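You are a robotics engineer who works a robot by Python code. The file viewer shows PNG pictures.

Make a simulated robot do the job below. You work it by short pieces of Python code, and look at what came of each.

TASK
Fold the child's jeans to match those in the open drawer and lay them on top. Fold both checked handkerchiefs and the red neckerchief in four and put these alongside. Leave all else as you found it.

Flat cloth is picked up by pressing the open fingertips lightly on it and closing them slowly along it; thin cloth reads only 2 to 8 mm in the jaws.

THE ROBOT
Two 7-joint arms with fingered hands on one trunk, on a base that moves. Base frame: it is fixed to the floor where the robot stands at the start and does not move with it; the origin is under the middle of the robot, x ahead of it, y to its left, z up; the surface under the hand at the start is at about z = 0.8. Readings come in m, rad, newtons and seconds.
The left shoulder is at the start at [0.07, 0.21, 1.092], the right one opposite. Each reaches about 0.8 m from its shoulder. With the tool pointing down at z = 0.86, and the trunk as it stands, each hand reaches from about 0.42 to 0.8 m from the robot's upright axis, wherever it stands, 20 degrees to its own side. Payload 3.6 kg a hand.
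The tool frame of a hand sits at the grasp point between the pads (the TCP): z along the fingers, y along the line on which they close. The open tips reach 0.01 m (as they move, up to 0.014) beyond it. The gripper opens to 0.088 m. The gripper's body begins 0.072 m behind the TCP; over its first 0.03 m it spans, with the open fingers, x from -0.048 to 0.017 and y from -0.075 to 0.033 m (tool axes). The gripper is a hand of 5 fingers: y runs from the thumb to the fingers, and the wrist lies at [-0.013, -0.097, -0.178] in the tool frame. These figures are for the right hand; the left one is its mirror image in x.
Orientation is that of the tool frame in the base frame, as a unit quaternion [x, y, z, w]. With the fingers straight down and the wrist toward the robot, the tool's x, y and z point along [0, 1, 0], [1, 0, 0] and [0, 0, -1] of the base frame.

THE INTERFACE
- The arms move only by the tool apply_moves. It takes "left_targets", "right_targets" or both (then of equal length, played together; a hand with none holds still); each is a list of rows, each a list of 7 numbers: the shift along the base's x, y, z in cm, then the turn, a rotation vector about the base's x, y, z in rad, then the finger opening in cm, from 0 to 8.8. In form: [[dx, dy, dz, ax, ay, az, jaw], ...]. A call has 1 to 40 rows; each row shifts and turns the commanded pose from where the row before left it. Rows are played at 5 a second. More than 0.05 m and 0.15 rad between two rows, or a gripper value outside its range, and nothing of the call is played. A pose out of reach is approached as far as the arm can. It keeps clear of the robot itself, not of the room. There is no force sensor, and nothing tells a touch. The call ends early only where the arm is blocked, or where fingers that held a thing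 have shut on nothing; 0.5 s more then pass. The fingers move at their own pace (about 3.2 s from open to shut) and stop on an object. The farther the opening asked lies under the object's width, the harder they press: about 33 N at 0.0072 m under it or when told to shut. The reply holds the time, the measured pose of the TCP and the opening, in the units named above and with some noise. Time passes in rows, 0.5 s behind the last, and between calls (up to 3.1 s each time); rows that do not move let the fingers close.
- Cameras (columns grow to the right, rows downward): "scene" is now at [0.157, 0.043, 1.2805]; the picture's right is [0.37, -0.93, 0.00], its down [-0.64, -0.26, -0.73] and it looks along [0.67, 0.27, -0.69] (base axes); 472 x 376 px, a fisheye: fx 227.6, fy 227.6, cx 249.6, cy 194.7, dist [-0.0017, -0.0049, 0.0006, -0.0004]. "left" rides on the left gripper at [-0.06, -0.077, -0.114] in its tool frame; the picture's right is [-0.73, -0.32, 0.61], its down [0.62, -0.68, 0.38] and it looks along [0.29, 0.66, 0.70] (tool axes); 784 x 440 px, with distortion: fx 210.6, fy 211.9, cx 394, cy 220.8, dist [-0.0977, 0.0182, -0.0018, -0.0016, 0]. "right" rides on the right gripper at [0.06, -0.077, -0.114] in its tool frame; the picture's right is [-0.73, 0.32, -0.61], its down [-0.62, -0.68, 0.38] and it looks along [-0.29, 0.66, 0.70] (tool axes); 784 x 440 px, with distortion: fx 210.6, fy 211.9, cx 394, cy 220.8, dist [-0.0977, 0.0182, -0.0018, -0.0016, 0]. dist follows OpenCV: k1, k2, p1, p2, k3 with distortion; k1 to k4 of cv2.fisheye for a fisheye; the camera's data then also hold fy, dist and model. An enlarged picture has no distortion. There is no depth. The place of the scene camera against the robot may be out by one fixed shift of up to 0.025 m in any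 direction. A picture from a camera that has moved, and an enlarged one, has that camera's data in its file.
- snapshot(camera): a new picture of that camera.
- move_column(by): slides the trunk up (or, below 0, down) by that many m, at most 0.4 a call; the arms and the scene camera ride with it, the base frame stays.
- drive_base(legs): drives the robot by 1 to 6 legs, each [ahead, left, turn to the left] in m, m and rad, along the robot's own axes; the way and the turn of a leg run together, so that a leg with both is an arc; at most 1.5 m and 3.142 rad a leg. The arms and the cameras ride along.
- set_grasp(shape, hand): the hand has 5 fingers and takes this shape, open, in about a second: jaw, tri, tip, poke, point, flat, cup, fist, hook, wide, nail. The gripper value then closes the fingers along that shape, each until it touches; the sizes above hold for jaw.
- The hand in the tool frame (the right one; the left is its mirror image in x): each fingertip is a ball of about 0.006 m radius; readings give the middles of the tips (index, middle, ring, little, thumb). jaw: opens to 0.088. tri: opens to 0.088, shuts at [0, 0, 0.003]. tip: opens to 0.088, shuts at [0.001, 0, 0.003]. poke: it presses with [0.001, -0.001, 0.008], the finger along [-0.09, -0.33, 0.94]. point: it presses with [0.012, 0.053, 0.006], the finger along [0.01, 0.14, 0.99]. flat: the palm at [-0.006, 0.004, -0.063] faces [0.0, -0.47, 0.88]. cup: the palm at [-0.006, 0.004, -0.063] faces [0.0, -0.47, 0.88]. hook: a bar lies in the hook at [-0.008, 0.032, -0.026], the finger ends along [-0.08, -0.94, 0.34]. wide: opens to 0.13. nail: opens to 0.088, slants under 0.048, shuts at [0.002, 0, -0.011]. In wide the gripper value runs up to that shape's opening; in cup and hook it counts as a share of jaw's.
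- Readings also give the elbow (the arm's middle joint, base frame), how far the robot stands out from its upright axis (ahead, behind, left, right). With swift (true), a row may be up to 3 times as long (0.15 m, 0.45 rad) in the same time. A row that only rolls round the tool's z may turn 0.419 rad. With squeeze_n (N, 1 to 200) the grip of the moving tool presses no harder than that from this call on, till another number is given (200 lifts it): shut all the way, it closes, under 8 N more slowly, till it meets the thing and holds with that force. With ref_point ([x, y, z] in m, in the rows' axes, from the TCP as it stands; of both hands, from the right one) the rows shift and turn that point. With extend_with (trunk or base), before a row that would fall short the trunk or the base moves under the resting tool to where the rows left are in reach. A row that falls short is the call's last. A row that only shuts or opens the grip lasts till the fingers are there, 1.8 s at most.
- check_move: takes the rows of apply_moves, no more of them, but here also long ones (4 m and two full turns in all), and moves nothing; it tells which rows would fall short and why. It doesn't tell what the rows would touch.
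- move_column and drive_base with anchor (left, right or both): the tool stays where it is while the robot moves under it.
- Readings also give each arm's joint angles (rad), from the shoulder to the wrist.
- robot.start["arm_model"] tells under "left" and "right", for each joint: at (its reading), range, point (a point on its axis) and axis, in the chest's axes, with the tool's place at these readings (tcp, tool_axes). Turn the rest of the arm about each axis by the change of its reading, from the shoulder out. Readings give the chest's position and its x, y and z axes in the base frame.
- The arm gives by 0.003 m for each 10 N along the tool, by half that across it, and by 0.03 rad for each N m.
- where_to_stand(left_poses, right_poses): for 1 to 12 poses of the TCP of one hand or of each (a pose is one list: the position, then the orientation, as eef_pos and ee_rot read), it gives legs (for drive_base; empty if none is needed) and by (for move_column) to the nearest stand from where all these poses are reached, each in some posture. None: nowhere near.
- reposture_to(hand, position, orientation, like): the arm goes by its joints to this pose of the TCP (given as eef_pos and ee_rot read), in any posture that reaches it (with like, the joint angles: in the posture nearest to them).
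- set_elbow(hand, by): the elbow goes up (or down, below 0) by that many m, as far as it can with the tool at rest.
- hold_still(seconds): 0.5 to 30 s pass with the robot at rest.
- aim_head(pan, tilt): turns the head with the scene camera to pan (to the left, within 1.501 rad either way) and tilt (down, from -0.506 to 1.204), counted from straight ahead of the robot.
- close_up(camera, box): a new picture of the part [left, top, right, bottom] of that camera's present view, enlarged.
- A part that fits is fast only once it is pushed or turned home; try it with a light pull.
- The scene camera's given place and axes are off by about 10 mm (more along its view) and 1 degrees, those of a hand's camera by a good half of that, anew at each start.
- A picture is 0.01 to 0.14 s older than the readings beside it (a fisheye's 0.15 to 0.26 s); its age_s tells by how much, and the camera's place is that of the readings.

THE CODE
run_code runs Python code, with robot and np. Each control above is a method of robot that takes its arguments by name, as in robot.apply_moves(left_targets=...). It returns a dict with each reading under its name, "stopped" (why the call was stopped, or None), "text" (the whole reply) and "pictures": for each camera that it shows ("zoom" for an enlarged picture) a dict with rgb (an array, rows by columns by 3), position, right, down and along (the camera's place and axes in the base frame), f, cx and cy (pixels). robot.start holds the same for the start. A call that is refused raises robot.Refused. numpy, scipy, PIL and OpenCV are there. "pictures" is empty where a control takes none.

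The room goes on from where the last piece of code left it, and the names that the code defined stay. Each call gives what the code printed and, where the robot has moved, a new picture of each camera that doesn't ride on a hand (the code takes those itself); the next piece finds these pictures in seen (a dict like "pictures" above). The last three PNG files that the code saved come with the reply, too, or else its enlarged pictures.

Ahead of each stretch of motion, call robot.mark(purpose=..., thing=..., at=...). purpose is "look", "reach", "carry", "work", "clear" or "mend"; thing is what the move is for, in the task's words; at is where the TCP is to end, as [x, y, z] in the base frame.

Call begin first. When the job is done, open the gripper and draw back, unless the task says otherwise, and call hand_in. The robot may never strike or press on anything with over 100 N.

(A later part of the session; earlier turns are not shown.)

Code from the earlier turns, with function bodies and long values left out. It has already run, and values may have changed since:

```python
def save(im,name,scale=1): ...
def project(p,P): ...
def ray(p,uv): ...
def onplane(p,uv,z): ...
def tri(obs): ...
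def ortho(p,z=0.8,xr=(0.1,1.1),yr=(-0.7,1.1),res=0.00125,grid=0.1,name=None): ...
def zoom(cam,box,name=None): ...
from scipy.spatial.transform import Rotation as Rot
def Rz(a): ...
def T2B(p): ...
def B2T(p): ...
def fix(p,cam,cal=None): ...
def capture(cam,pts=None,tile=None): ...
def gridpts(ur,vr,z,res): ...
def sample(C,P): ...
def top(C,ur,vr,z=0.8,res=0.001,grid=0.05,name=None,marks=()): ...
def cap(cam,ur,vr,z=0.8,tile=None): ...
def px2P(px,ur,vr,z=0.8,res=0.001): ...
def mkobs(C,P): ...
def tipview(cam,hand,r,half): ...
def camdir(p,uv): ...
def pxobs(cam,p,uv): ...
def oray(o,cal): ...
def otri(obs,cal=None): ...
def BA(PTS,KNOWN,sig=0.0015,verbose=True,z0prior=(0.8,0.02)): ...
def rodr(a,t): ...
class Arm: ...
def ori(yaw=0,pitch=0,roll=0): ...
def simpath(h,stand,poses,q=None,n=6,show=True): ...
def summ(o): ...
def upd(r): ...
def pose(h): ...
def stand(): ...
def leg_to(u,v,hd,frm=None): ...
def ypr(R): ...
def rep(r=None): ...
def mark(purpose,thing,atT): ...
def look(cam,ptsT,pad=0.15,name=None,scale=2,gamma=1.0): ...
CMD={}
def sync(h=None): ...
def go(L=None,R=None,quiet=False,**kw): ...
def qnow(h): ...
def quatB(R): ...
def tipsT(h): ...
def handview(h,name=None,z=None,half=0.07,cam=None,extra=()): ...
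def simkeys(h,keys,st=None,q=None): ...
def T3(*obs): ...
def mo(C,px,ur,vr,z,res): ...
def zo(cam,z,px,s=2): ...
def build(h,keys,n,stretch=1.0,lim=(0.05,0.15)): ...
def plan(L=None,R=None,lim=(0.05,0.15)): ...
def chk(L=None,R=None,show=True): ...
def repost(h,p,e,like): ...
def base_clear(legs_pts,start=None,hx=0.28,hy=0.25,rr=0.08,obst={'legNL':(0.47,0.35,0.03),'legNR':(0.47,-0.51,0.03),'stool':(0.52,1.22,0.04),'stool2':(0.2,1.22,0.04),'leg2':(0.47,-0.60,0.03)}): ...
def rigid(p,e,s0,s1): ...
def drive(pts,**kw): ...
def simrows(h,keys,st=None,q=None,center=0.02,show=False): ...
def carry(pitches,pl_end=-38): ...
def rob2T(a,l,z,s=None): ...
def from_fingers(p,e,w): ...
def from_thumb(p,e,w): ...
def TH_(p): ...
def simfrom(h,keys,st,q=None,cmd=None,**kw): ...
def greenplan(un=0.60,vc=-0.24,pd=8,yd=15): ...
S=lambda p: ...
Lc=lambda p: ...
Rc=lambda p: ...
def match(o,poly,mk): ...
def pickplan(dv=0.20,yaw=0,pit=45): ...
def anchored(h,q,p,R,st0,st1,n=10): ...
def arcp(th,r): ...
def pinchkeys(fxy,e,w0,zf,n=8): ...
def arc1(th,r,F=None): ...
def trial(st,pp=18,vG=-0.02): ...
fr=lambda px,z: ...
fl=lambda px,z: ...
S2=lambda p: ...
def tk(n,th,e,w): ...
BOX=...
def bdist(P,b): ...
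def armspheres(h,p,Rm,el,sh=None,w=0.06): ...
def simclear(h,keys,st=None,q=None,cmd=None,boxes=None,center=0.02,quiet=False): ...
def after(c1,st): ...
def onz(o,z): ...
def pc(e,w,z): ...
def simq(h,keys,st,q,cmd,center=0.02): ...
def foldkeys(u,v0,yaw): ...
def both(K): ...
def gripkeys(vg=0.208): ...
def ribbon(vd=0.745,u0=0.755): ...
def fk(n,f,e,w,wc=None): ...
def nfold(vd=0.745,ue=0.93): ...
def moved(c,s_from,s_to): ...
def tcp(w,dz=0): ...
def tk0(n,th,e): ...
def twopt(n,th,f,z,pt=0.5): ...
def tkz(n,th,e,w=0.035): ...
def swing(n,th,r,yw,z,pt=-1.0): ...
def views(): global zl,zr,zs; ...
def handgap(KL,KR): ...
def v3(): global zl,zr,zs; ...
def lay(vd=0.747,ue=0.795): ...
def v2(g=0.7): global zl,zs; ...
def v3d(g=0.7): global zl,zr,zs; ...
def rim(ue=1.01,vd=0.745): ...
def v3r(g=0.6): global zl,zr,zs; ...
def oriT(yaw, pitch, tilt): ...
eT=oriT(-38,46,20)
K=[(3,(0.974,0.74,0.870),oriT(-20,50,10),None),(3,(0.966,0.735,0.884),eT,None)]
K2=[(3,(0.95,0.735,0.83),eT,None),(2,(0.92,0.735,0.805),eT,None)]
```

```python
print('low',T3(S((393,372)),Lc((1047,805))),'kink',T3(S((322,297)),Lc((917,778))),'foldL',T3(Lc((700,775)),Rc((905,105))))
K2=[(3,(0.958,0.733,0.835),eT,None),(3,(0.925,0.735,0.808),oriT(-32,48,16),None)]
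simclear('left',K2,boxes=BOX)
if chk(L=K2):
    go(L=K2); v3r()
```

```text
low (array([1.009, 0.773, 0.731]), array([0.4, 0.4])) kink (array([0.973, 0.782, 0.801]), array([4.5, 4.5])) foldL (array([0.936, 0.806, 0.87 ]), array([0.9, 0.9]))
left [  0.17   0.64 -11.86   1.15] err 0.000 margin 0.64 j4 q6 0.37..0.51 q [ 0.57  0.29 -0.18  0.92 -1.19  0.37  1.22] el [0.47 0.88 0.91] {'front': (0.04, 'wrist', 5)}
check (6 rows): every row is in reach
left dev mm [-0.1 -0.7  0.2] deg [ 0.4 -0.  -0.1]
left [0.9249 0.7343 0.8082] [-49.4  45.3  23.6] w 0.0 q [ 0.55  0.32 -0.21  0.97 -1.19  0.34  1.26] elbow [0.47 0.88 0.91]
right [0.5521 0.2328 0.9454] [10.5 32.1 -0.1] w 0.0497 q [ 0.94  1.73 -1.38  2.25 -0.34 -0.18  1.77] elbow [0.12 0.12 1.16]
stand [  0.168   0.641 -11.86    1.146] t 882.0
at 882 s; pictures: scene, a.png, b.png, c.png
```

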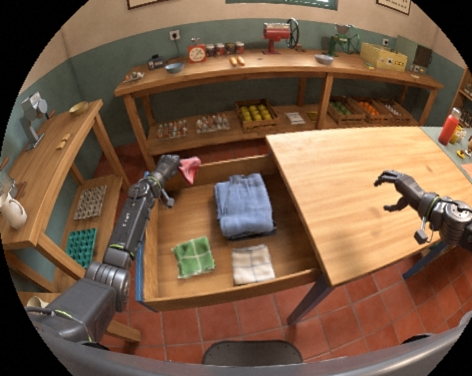

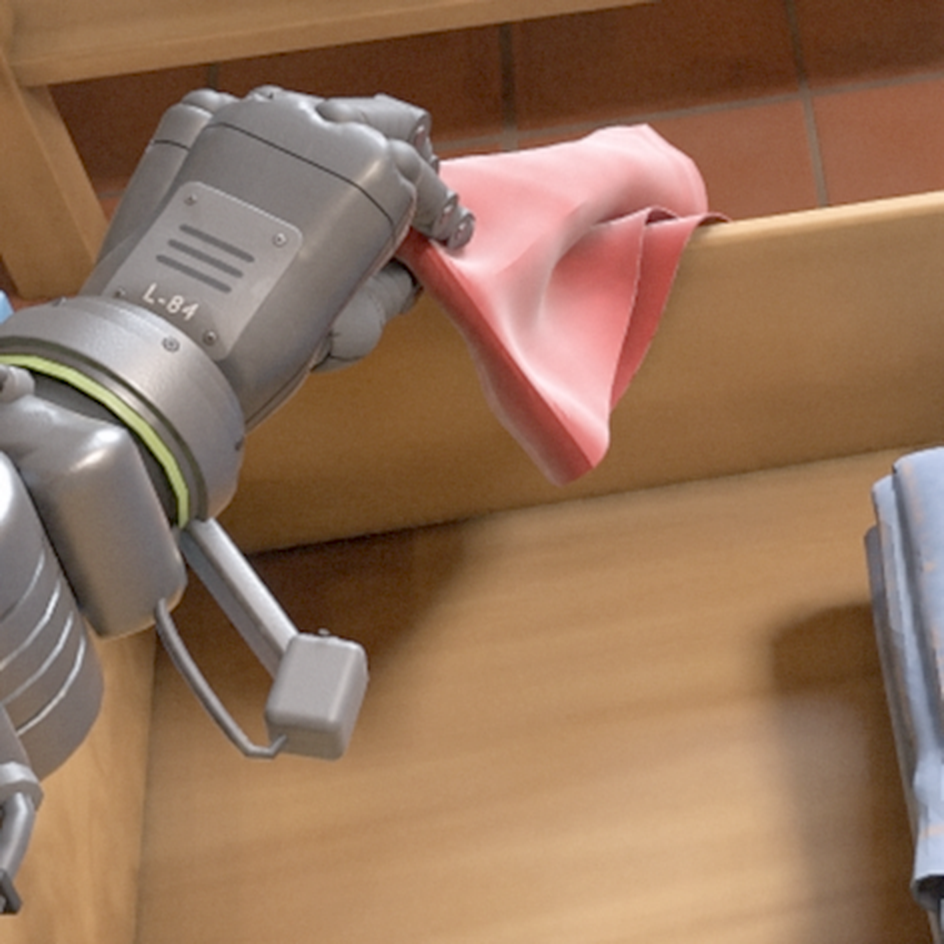

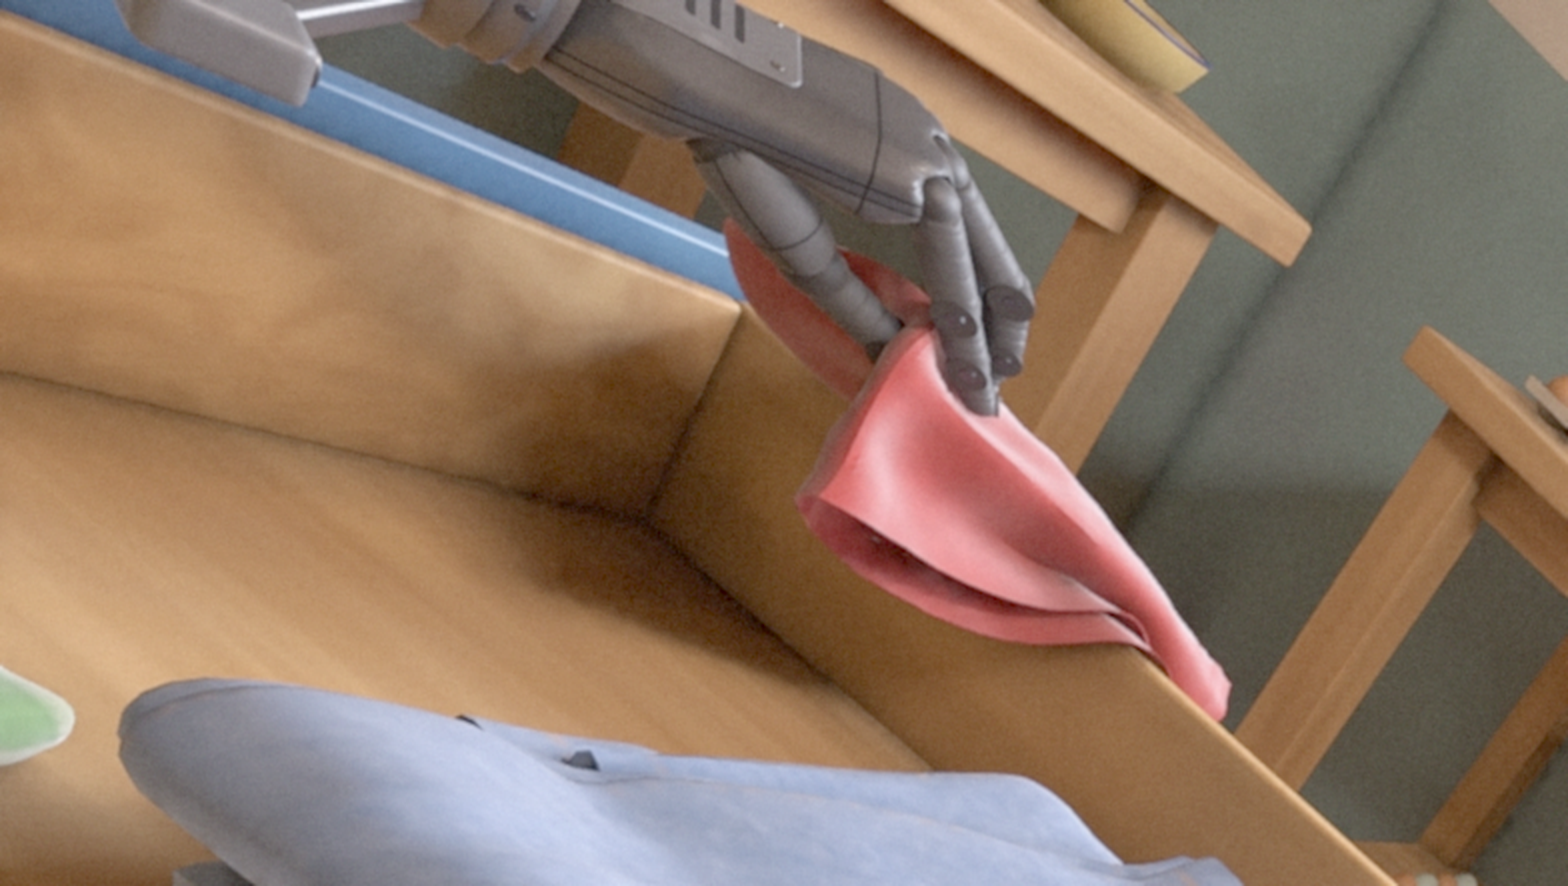

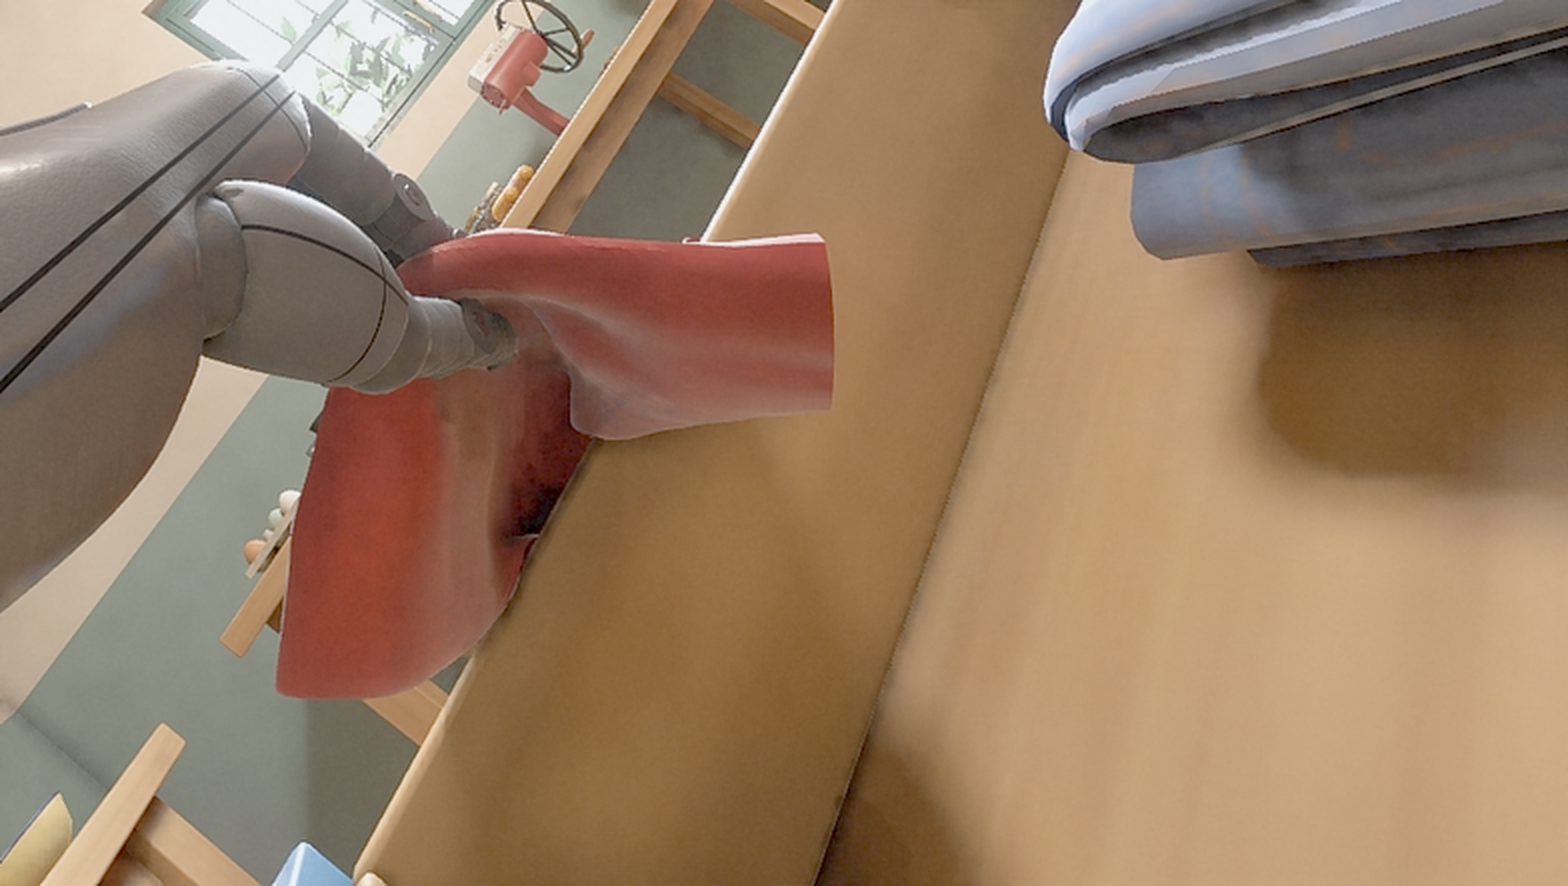

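```python
print('edge on rim',onz(Lc((490,630)),0.753),onz(Lc((535,537)),0.755),'right',onz(S((728,220)),0.753))
K=[(3,(0.912,0.738,0.797),oriT(-16,50,8),None),(3,(0.895,0.742,0.782),(0,52),None)]
simclear('left',K,boxes=BOX)
if chk(L=K):
    mark('carry','red neckerchief',(0.795,0.745,0.68))
    go(L=K); v3r()
```

```text
edge on rim [0.968 0.8   0.753] [0.967 0.773 0.755] right [0.98  0.657 0.753]
left [  0.17   0.64 -11.86   1.15] err 0.000 margin 0.11 j2 q6 0.06..0.27 q [ 0.46 -0.29  0.57  1.1  -1.21  0.21  0.71] el [0.41 0.73 0.89] {'near': (np.float64(0.058), 'fore', 4), 'front': (0.039, 'wrist', 0), 'jeans': (0.058, 'cam', 5)}
check (6 rows): every row is in reach
left dev mm [-1.5 -0.3  0.2] deg [ 0.4  0.2 -0.2]
left [0.8935 0.7417 0.7822] [-0.7 51.8  0.6] w 0.0 q [ 0.4   0.28 -0.44  1.15  1.76  0.48 -1.32] elbow [0.43 0.87 0.88]
right [0.5519 0.2326 0.9453] [10.5 32.1 -0.1] w 0.0497 q [ 0.94  1.73 -1.38  2.25 -0.34 -0.18  1.77] elbow [0.12 0.12 1.16]
stand [  0.168   0.641 -11.86    1.146] t 885.5
at 886 s; pictures: scene, a.png, b.png, c.png
```

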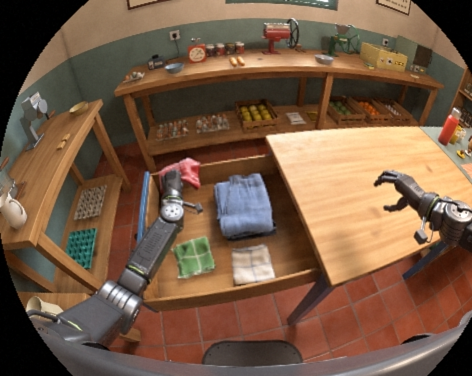

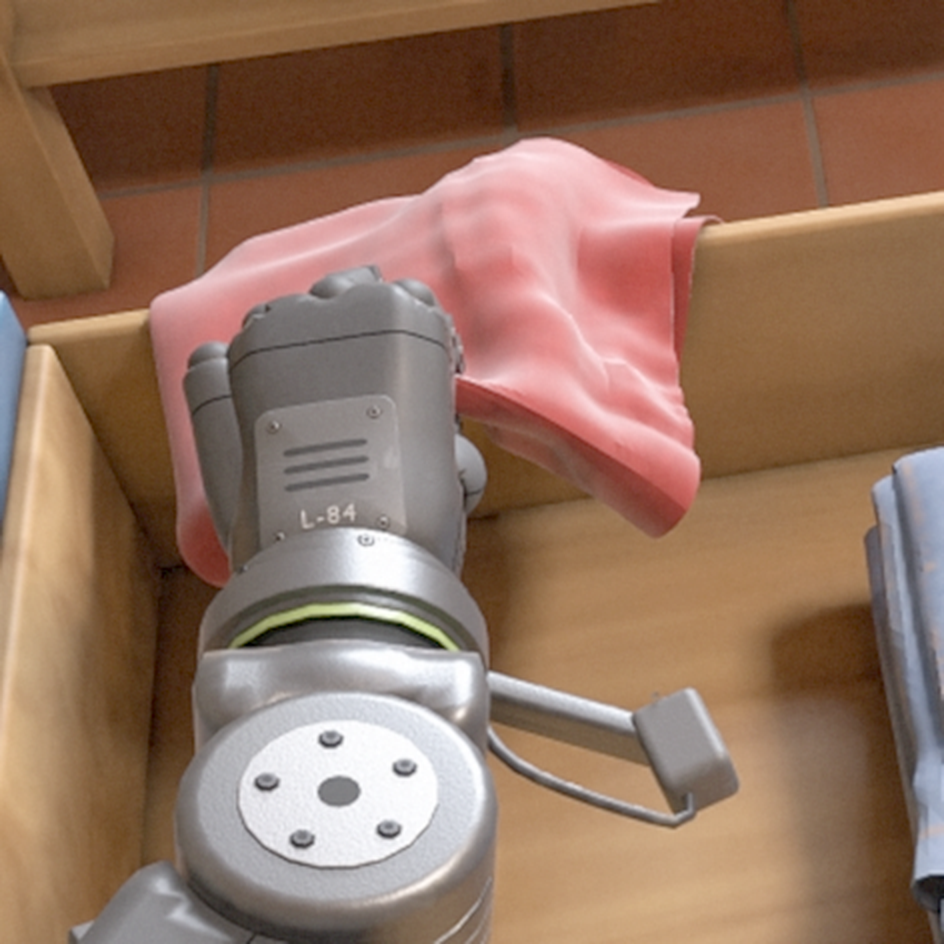

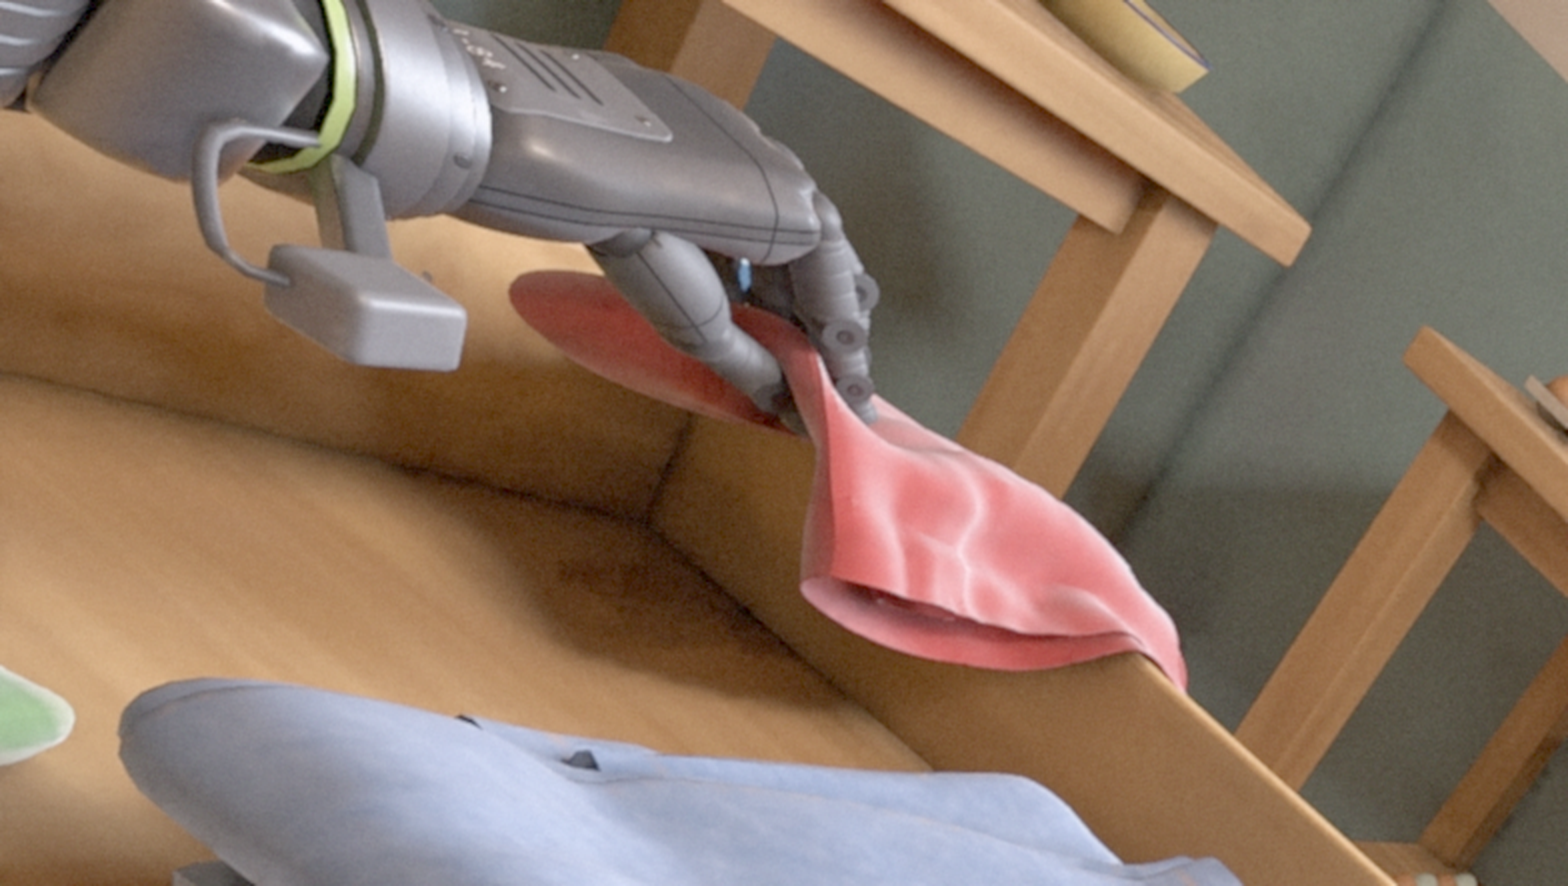

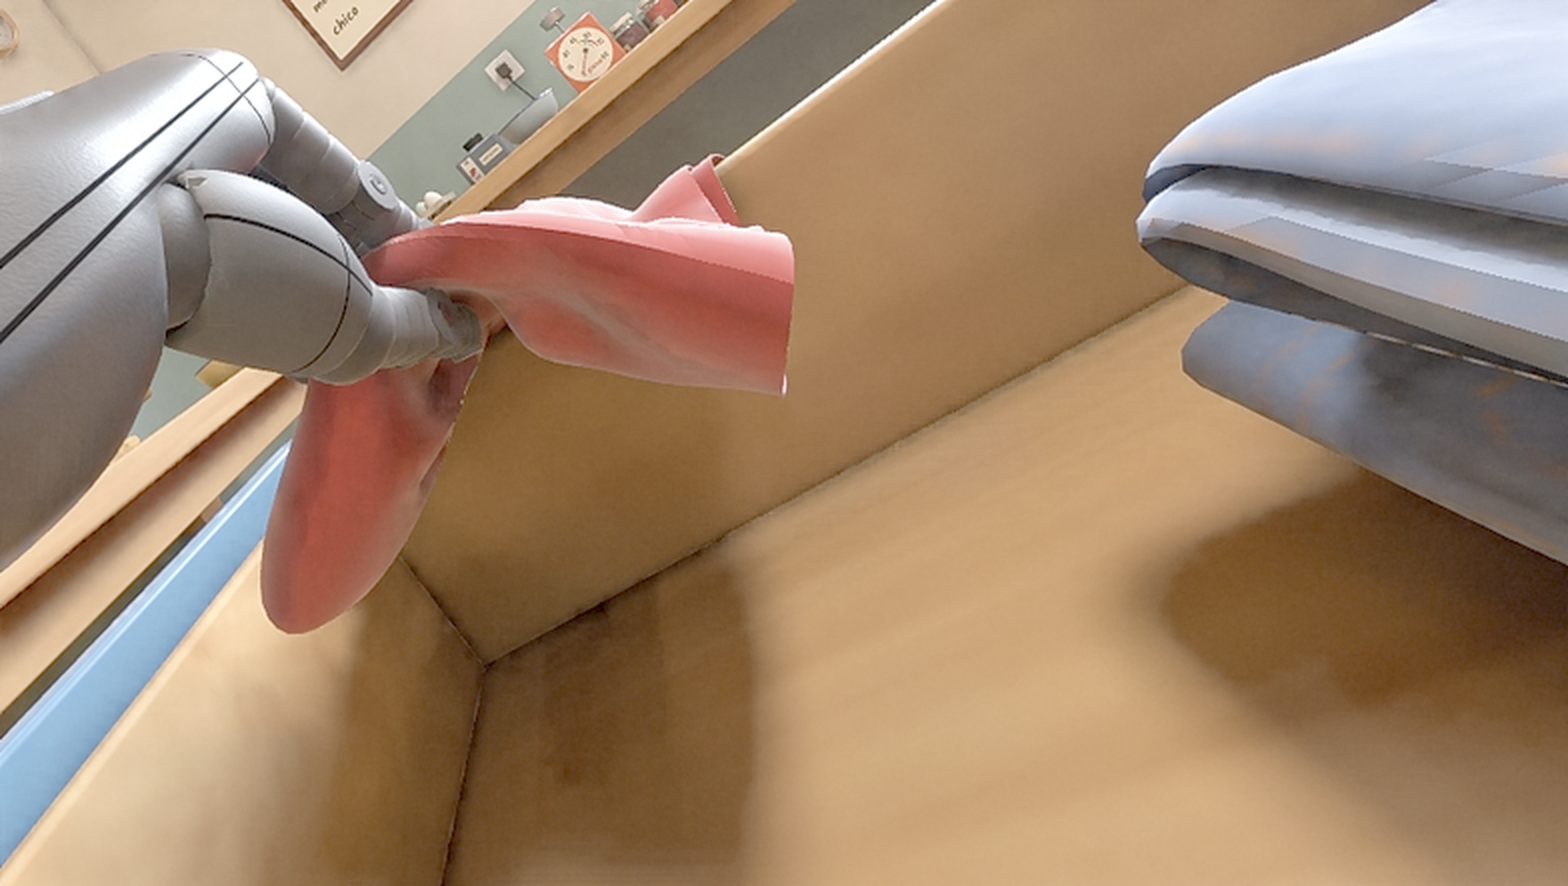

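```python
KD=[(3,(0.875,0.744,0.745),(0,50),None),(3,(0.852,0.745,0.708),(0,44),None),(3,(0.825,0.745,0.688),(0,38),None),(3,(0.797,0.745,0.678),(0,35),None)]
simclear('left',KD,boxes=BOX); simclear('left',KD,boxes=BOX,center=0.0); print(chk(L=KD))
a,P=plan(L=KD); r=robot.check_move(**a); print(r['text'][:1200])
zl=look('left',[(0.93,0.76,0.72),(0.98,0.76,0.76),(0.98,0.84,0.76),(0.90,0.84,0.72)],name='c.png',gamma=0.4,pad=0.2)
```

```text
left [  0.17   0.64 -11.86   1.15] err 0.000 margin 0.65 j2 q6 0.46..0.51 q [ 0.18  0.28 -0.43  1.28  2.16  0.51 -1.68] el [0.37 0.89 0.86] {'near': (np.float64(0.009), 'fore', 11), 'front': (np.float64(0.005), 'fore', 11), 'jeans': (0.024, 'cam', 8)}
left [  0.17   0.64 -11.86   1.15] err 0.000 margin 0.65 j2 q6 0.46..0.51 q [ 0.18  0.28 -0.43  1.28  2.16  0.51 -1.68] el [0.37 0.89 0.86] {'near': (np.float64(0.009), 'fore', 11), 'front': (np.float64(0.005), 'fore', 11), 'jeans': (0.024, 'cam', 8)}
check (12 rows): every row is in reach
True
every row is in reach
left fingertips at the last pose, as now bent (base frame): [[0.518, 0.959, 0.677], [0.514, 0.972, 0.677], [0.504, 0.984, 0.677], [0.495, 0.994, 0.687], [0.507, 0.96, 0.67]]
at 886 s; pictures: scene, c.png
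```

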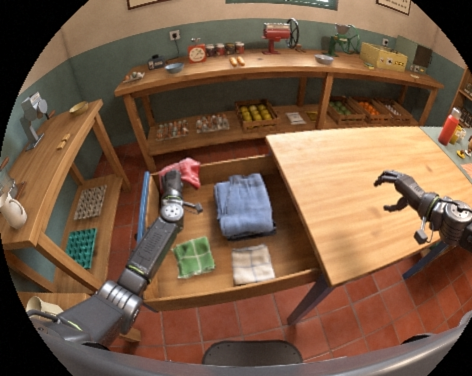

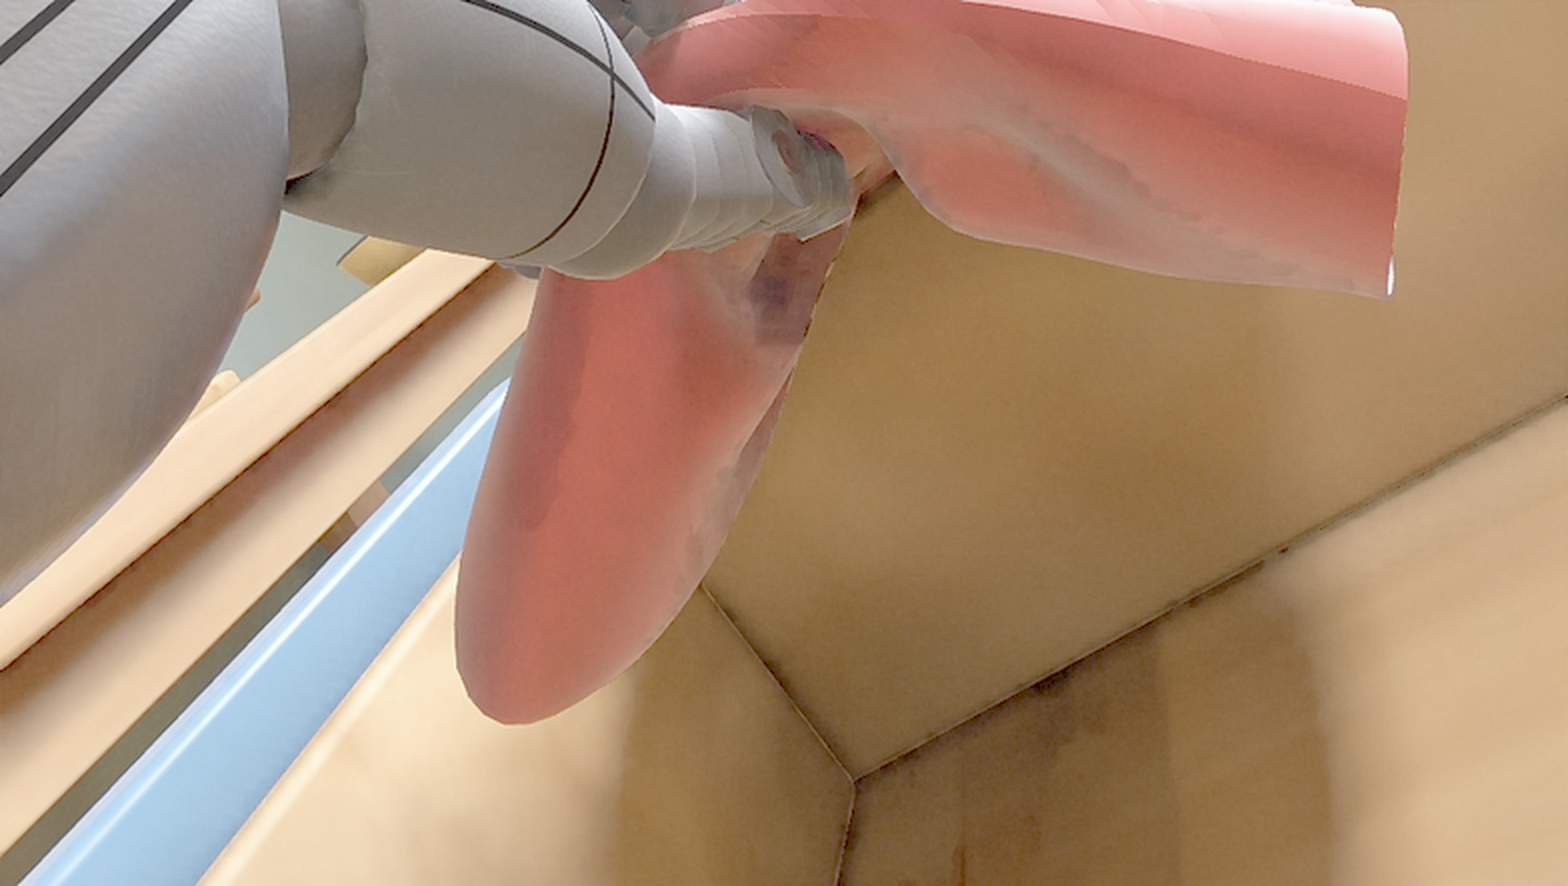

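```python
r=upd(robot.set_elbow(hand='left',by=0.10)); rep(r)
simclear('left',KD,boxes=BOX); print(chk(L=KD))
print((pose('left')[0]-CMD['left'][0]).round(4))
```

```text
left [0.8943 0.7414 0.783 ] [-0.2 52.2  0.1] w 0.0 q [ 0.92  0.58 -1.61  1.15  2.37  1.01 -0.9 ] elbow [0.52 0.93 0.98]
right [0.552  0.2329 0.9454] [10.5 32.1 -0.1] w 0.0497 q [ 0.94  1.73 -1.38  2.25 -0.34 -0.17  1.77] elbow [0.12 0.12 1.16]
stand [  0.168   0.641 -11.86    1.146] t 887.5
left [  0.17   0.64 -11.86   1.15] err 0.000 margin 0.36 j5 q6 0.93..0.99 q [ 0.69  0.62 -1.49  1.29  2.5   0.96 -1.07] el [0.48 0.95 0.94] {'near': (np.float64(0.057), 'fore', 11), 'front': (np.float64(0.02), 'fore', 11), 'jeans': (0.024, 'cam', 8)}
check (12 rows): every row is in reach
True
[-0.0007 -0.0006  0.001 ]
at 888 s; pictures: scene
```

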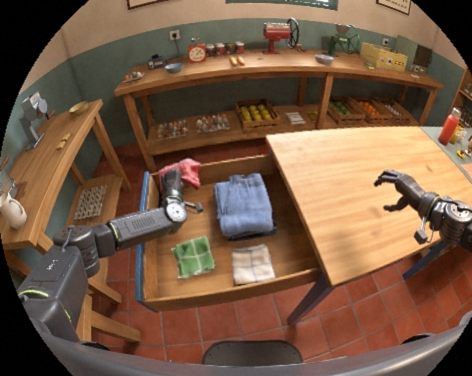

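```python
KD=[(3,(0.88,0.744,0.742),(0,50),None),(3,(0.868,0.745,0.703),(0,44),None),(3,(0.848,0.745,0.684),(0,39),None),(3,(0.812,0.745,0.680),(0,37),None)]
simclear('left',KD,boxes=BOX)
if chk(L=KD):
    go(L=KD); v3d()
    zl=look('left',[(0.77,0.65,0.65),(0.96,0.65,0.65),(0.96,0.84,0.65),(0.77,0.84,0.65),(0.78,0.76,0.70)],name='c.png',gamma=0.45,pad=0.05)
```

```text
left [  0.17   0.64 -11.86   1.15] err 0.000 margin 0.40 j5 q6 0.86..0.98 q [ 0.7   0.58 -1.49  1.21  2.46  0.94 -1.03] el [0.48 0.94 0.94] {'near': (np.float64(0.061), 'fore', 11), 'front': (np.float64(0.019), 'fore', 11), 'jeans': (0.023, 'cam', 7)}
check (12 rows): every row is in reach
left dev mm [-1.2 -0.2  0.6] deg [ 0.1 -0.4 -0.3]
left [0.8108 0.7448 0.6806] [-0.4 37.4  0.2] w 0.0 q [ 0.79  0.6  -1.65  1.25  2.51  1.01 -0.96] elbow [0.5  0.94 0.96]
right [0.552  0.2329 0.9455] [10.5 32.1 -0.1] w 0.0497 q [ 0.94  1.73 -1.38  2.25 -0.34 -0.17  1.77] elbow [0.12 0.12 1.16]
stand [  0.168   0.641 -11.86    1.146] t 890.4
at 890 s; pictures: scene, a.png, b.png, c.png
```

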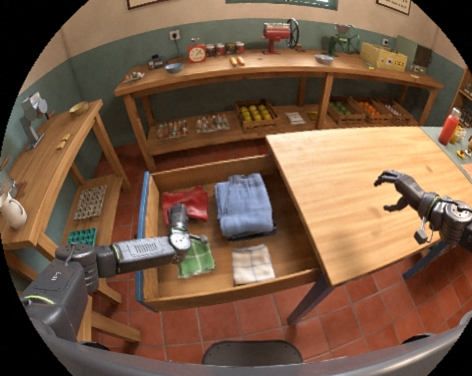

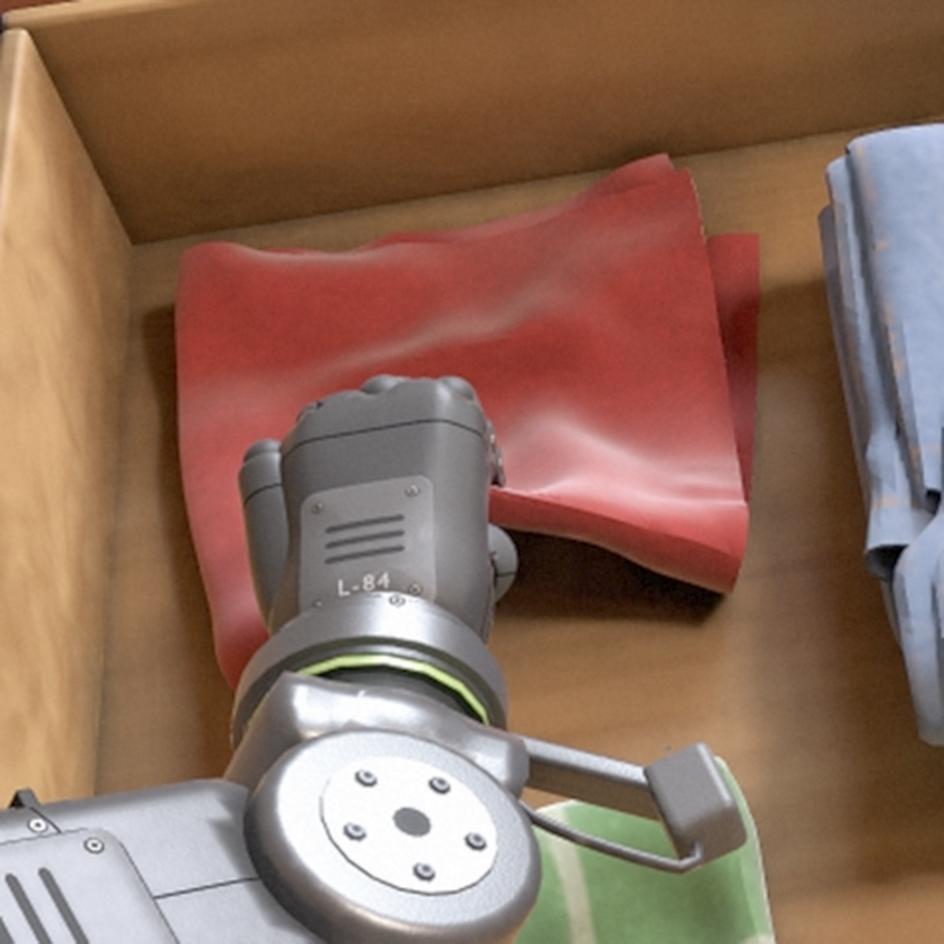

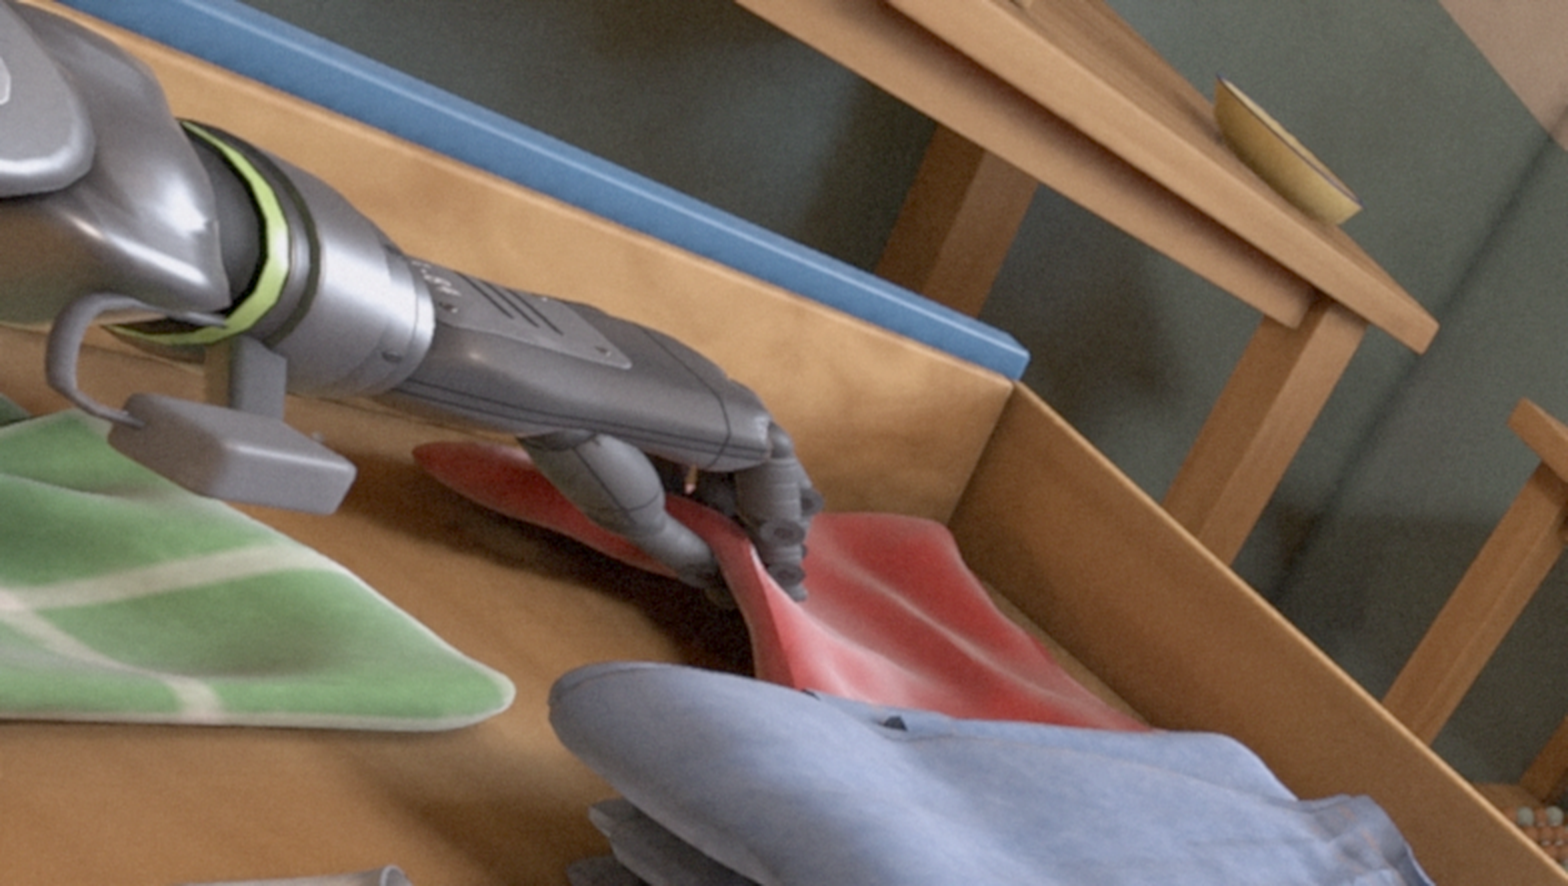

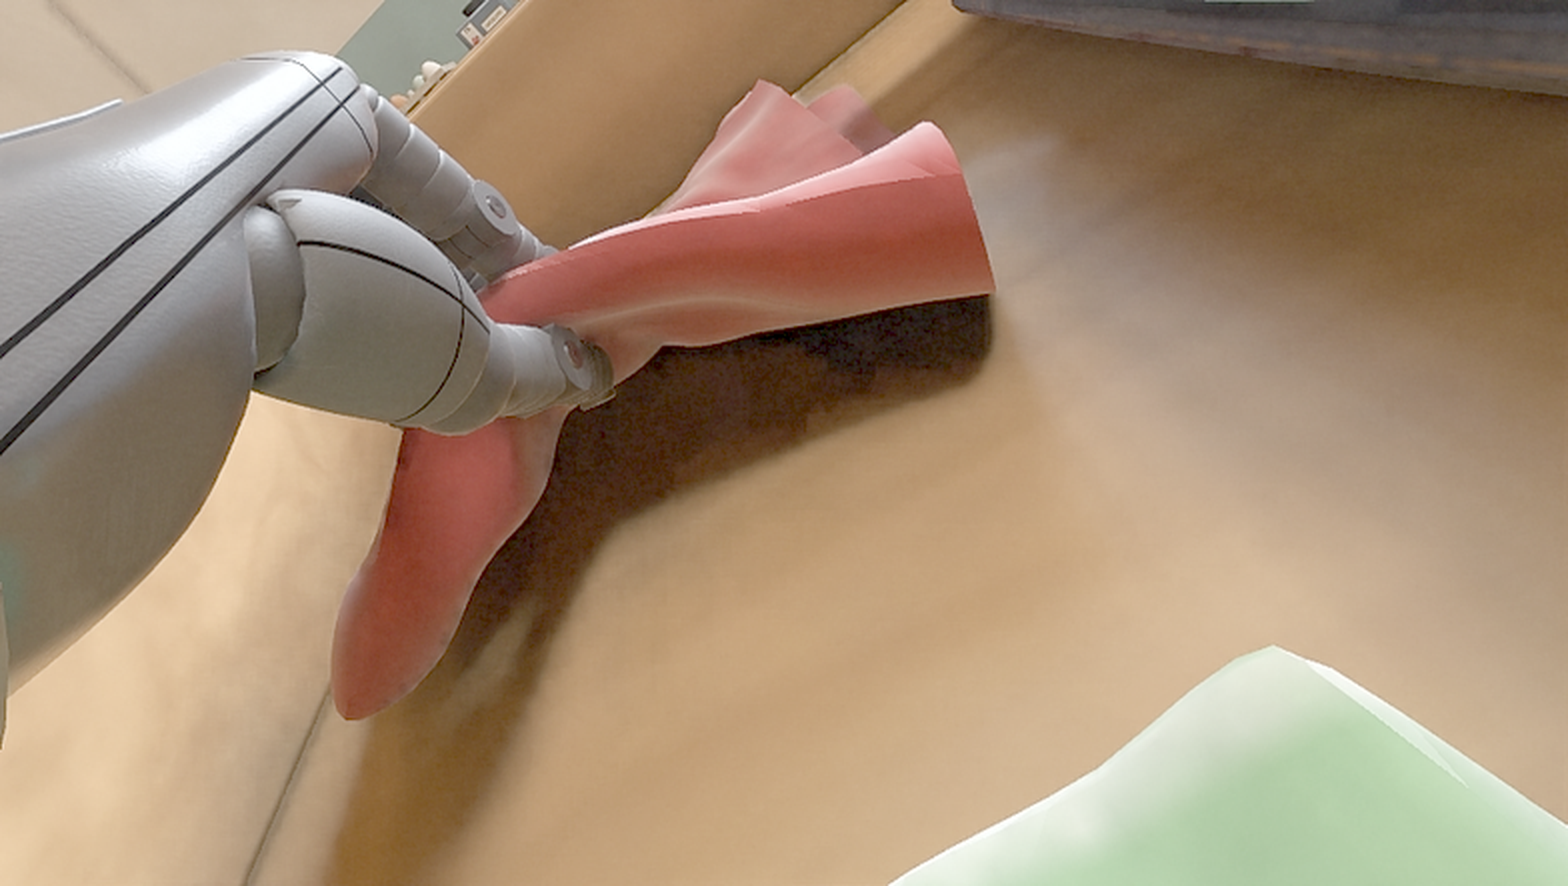

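```python
print('C',T3(S((667,154)),Lc((760,80))),'B',onz(S((690,172)),0.665),'D',onz(S((759,235)),0.65),T3(S((759,235)),Lc((848,85))))
print('top spine',T3(S((190,246)),Rc((940,522))),'foldL',T3(Lc((347,717)),Rc((415,452))),'foldR',T3(S((727,594)),Lc((995,293))))
print('wall base',onz(S((400,208)),0.6455))
```

```text
C (array([0.958, 0.676, 0.664]), array([4., 4.])) B [0.948 0.673 0.665] D [0.928 0.653 0.65 ] (array([0.93 , 0.653, 0.647]), array([0.8, 0.8]))
top spine (array([0.94 , 0.834, 0.676]), array([0.2, 0.2])) foldL (array([0.773, 0.823, 0.657]), array([0.2, 0.2])) foldR (array([0.783, 0.676, 0.651]), array([1., 1.]))
wall base [0.972 0.774 0.646]
at 890 s; pictures: none, as the robot has not moved
```

```python
KD=[(3,(0.800,0.745,0.667),(0,34),None)]
KO=[tk(3,(0.792,0.745,0.659),(0,32),0.024),tk(3,(0.765,0.745,0.659),(0,31),0.035),tk(2,(0.750,0.745,0.667),(0,30),0.04),tk(2,(0.742,0.742,0.71),(0,28),0.045),tk(4,(0.72,0.73,0.82),(0,26),0.05)]
simclear('left',KD+KO,boxes=BOX)
if chk(L=KD+KO):
    go(L=KD,quiet=True)
    mark('clear','red neckerchief',KO[-1][1])
    go(L=KO)
    zs=look('scene',[(0.74,0.63,0.65),(0.98,0.63,0.65),(0.98,0.86,0.70),(0.74,0.86,0.65)],name='a.png',gamma=0.7,pad=0.03)
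    zr=look('right',[(0.74,0.66,0.65),(0.99,0.66,0.65),(0.99,0.85,0.70),(0.74,0.85,0.70)],name='b.png',gamma=0.7,pad=0.1)
    zl=look('left',[(0.74,0.63,0.65),(0.98,0.63,0.65),(0.98,0.86,0.65),(0.74,0.86,0.65)],name='c.png',gamma=0.6,pad=0.05)
```

```text
left [  0.17   0.64 -11.86   1.15] err 0.000 margin 0.00 j5 q6 0.92..1.12 q [ 0.15  0.39 -0.38  2.    2.86  1.12 -2.37] el [0.37 0.92 0.87] {'near': (np.float64(0.056), 'fore', 9), 'front': (np.float64(0.02), 'fore', 2), 'jeans': (0.025, 'cam', 5)}
check (17 rows): every row is in reach
left dev mm [-1.2 -0.5  1.1] deg [-0.1 -0.2 -0.3]
left [0.7458 0.7295 0.8365] [-0.2 26.2 -0.1] w 0.0486 q [ 0.14  0.4  -0.38  2.03  2.86  1.13 -2.37] elbow [0.37 0.93 0.87]
right [0.552  0.2329 0.9452] [10.5 32.1 -0.1] w 0.0497 q [ 0.94  1.73 -1.38  2.25 -0.34 -0.17  1.76] elbow [0.12 0.12 1.16]
stand [  0.168   0.641 -11.86    1.146] t 895.0
at 895 s; pictures: scene, a.png, b.png, c.png
```

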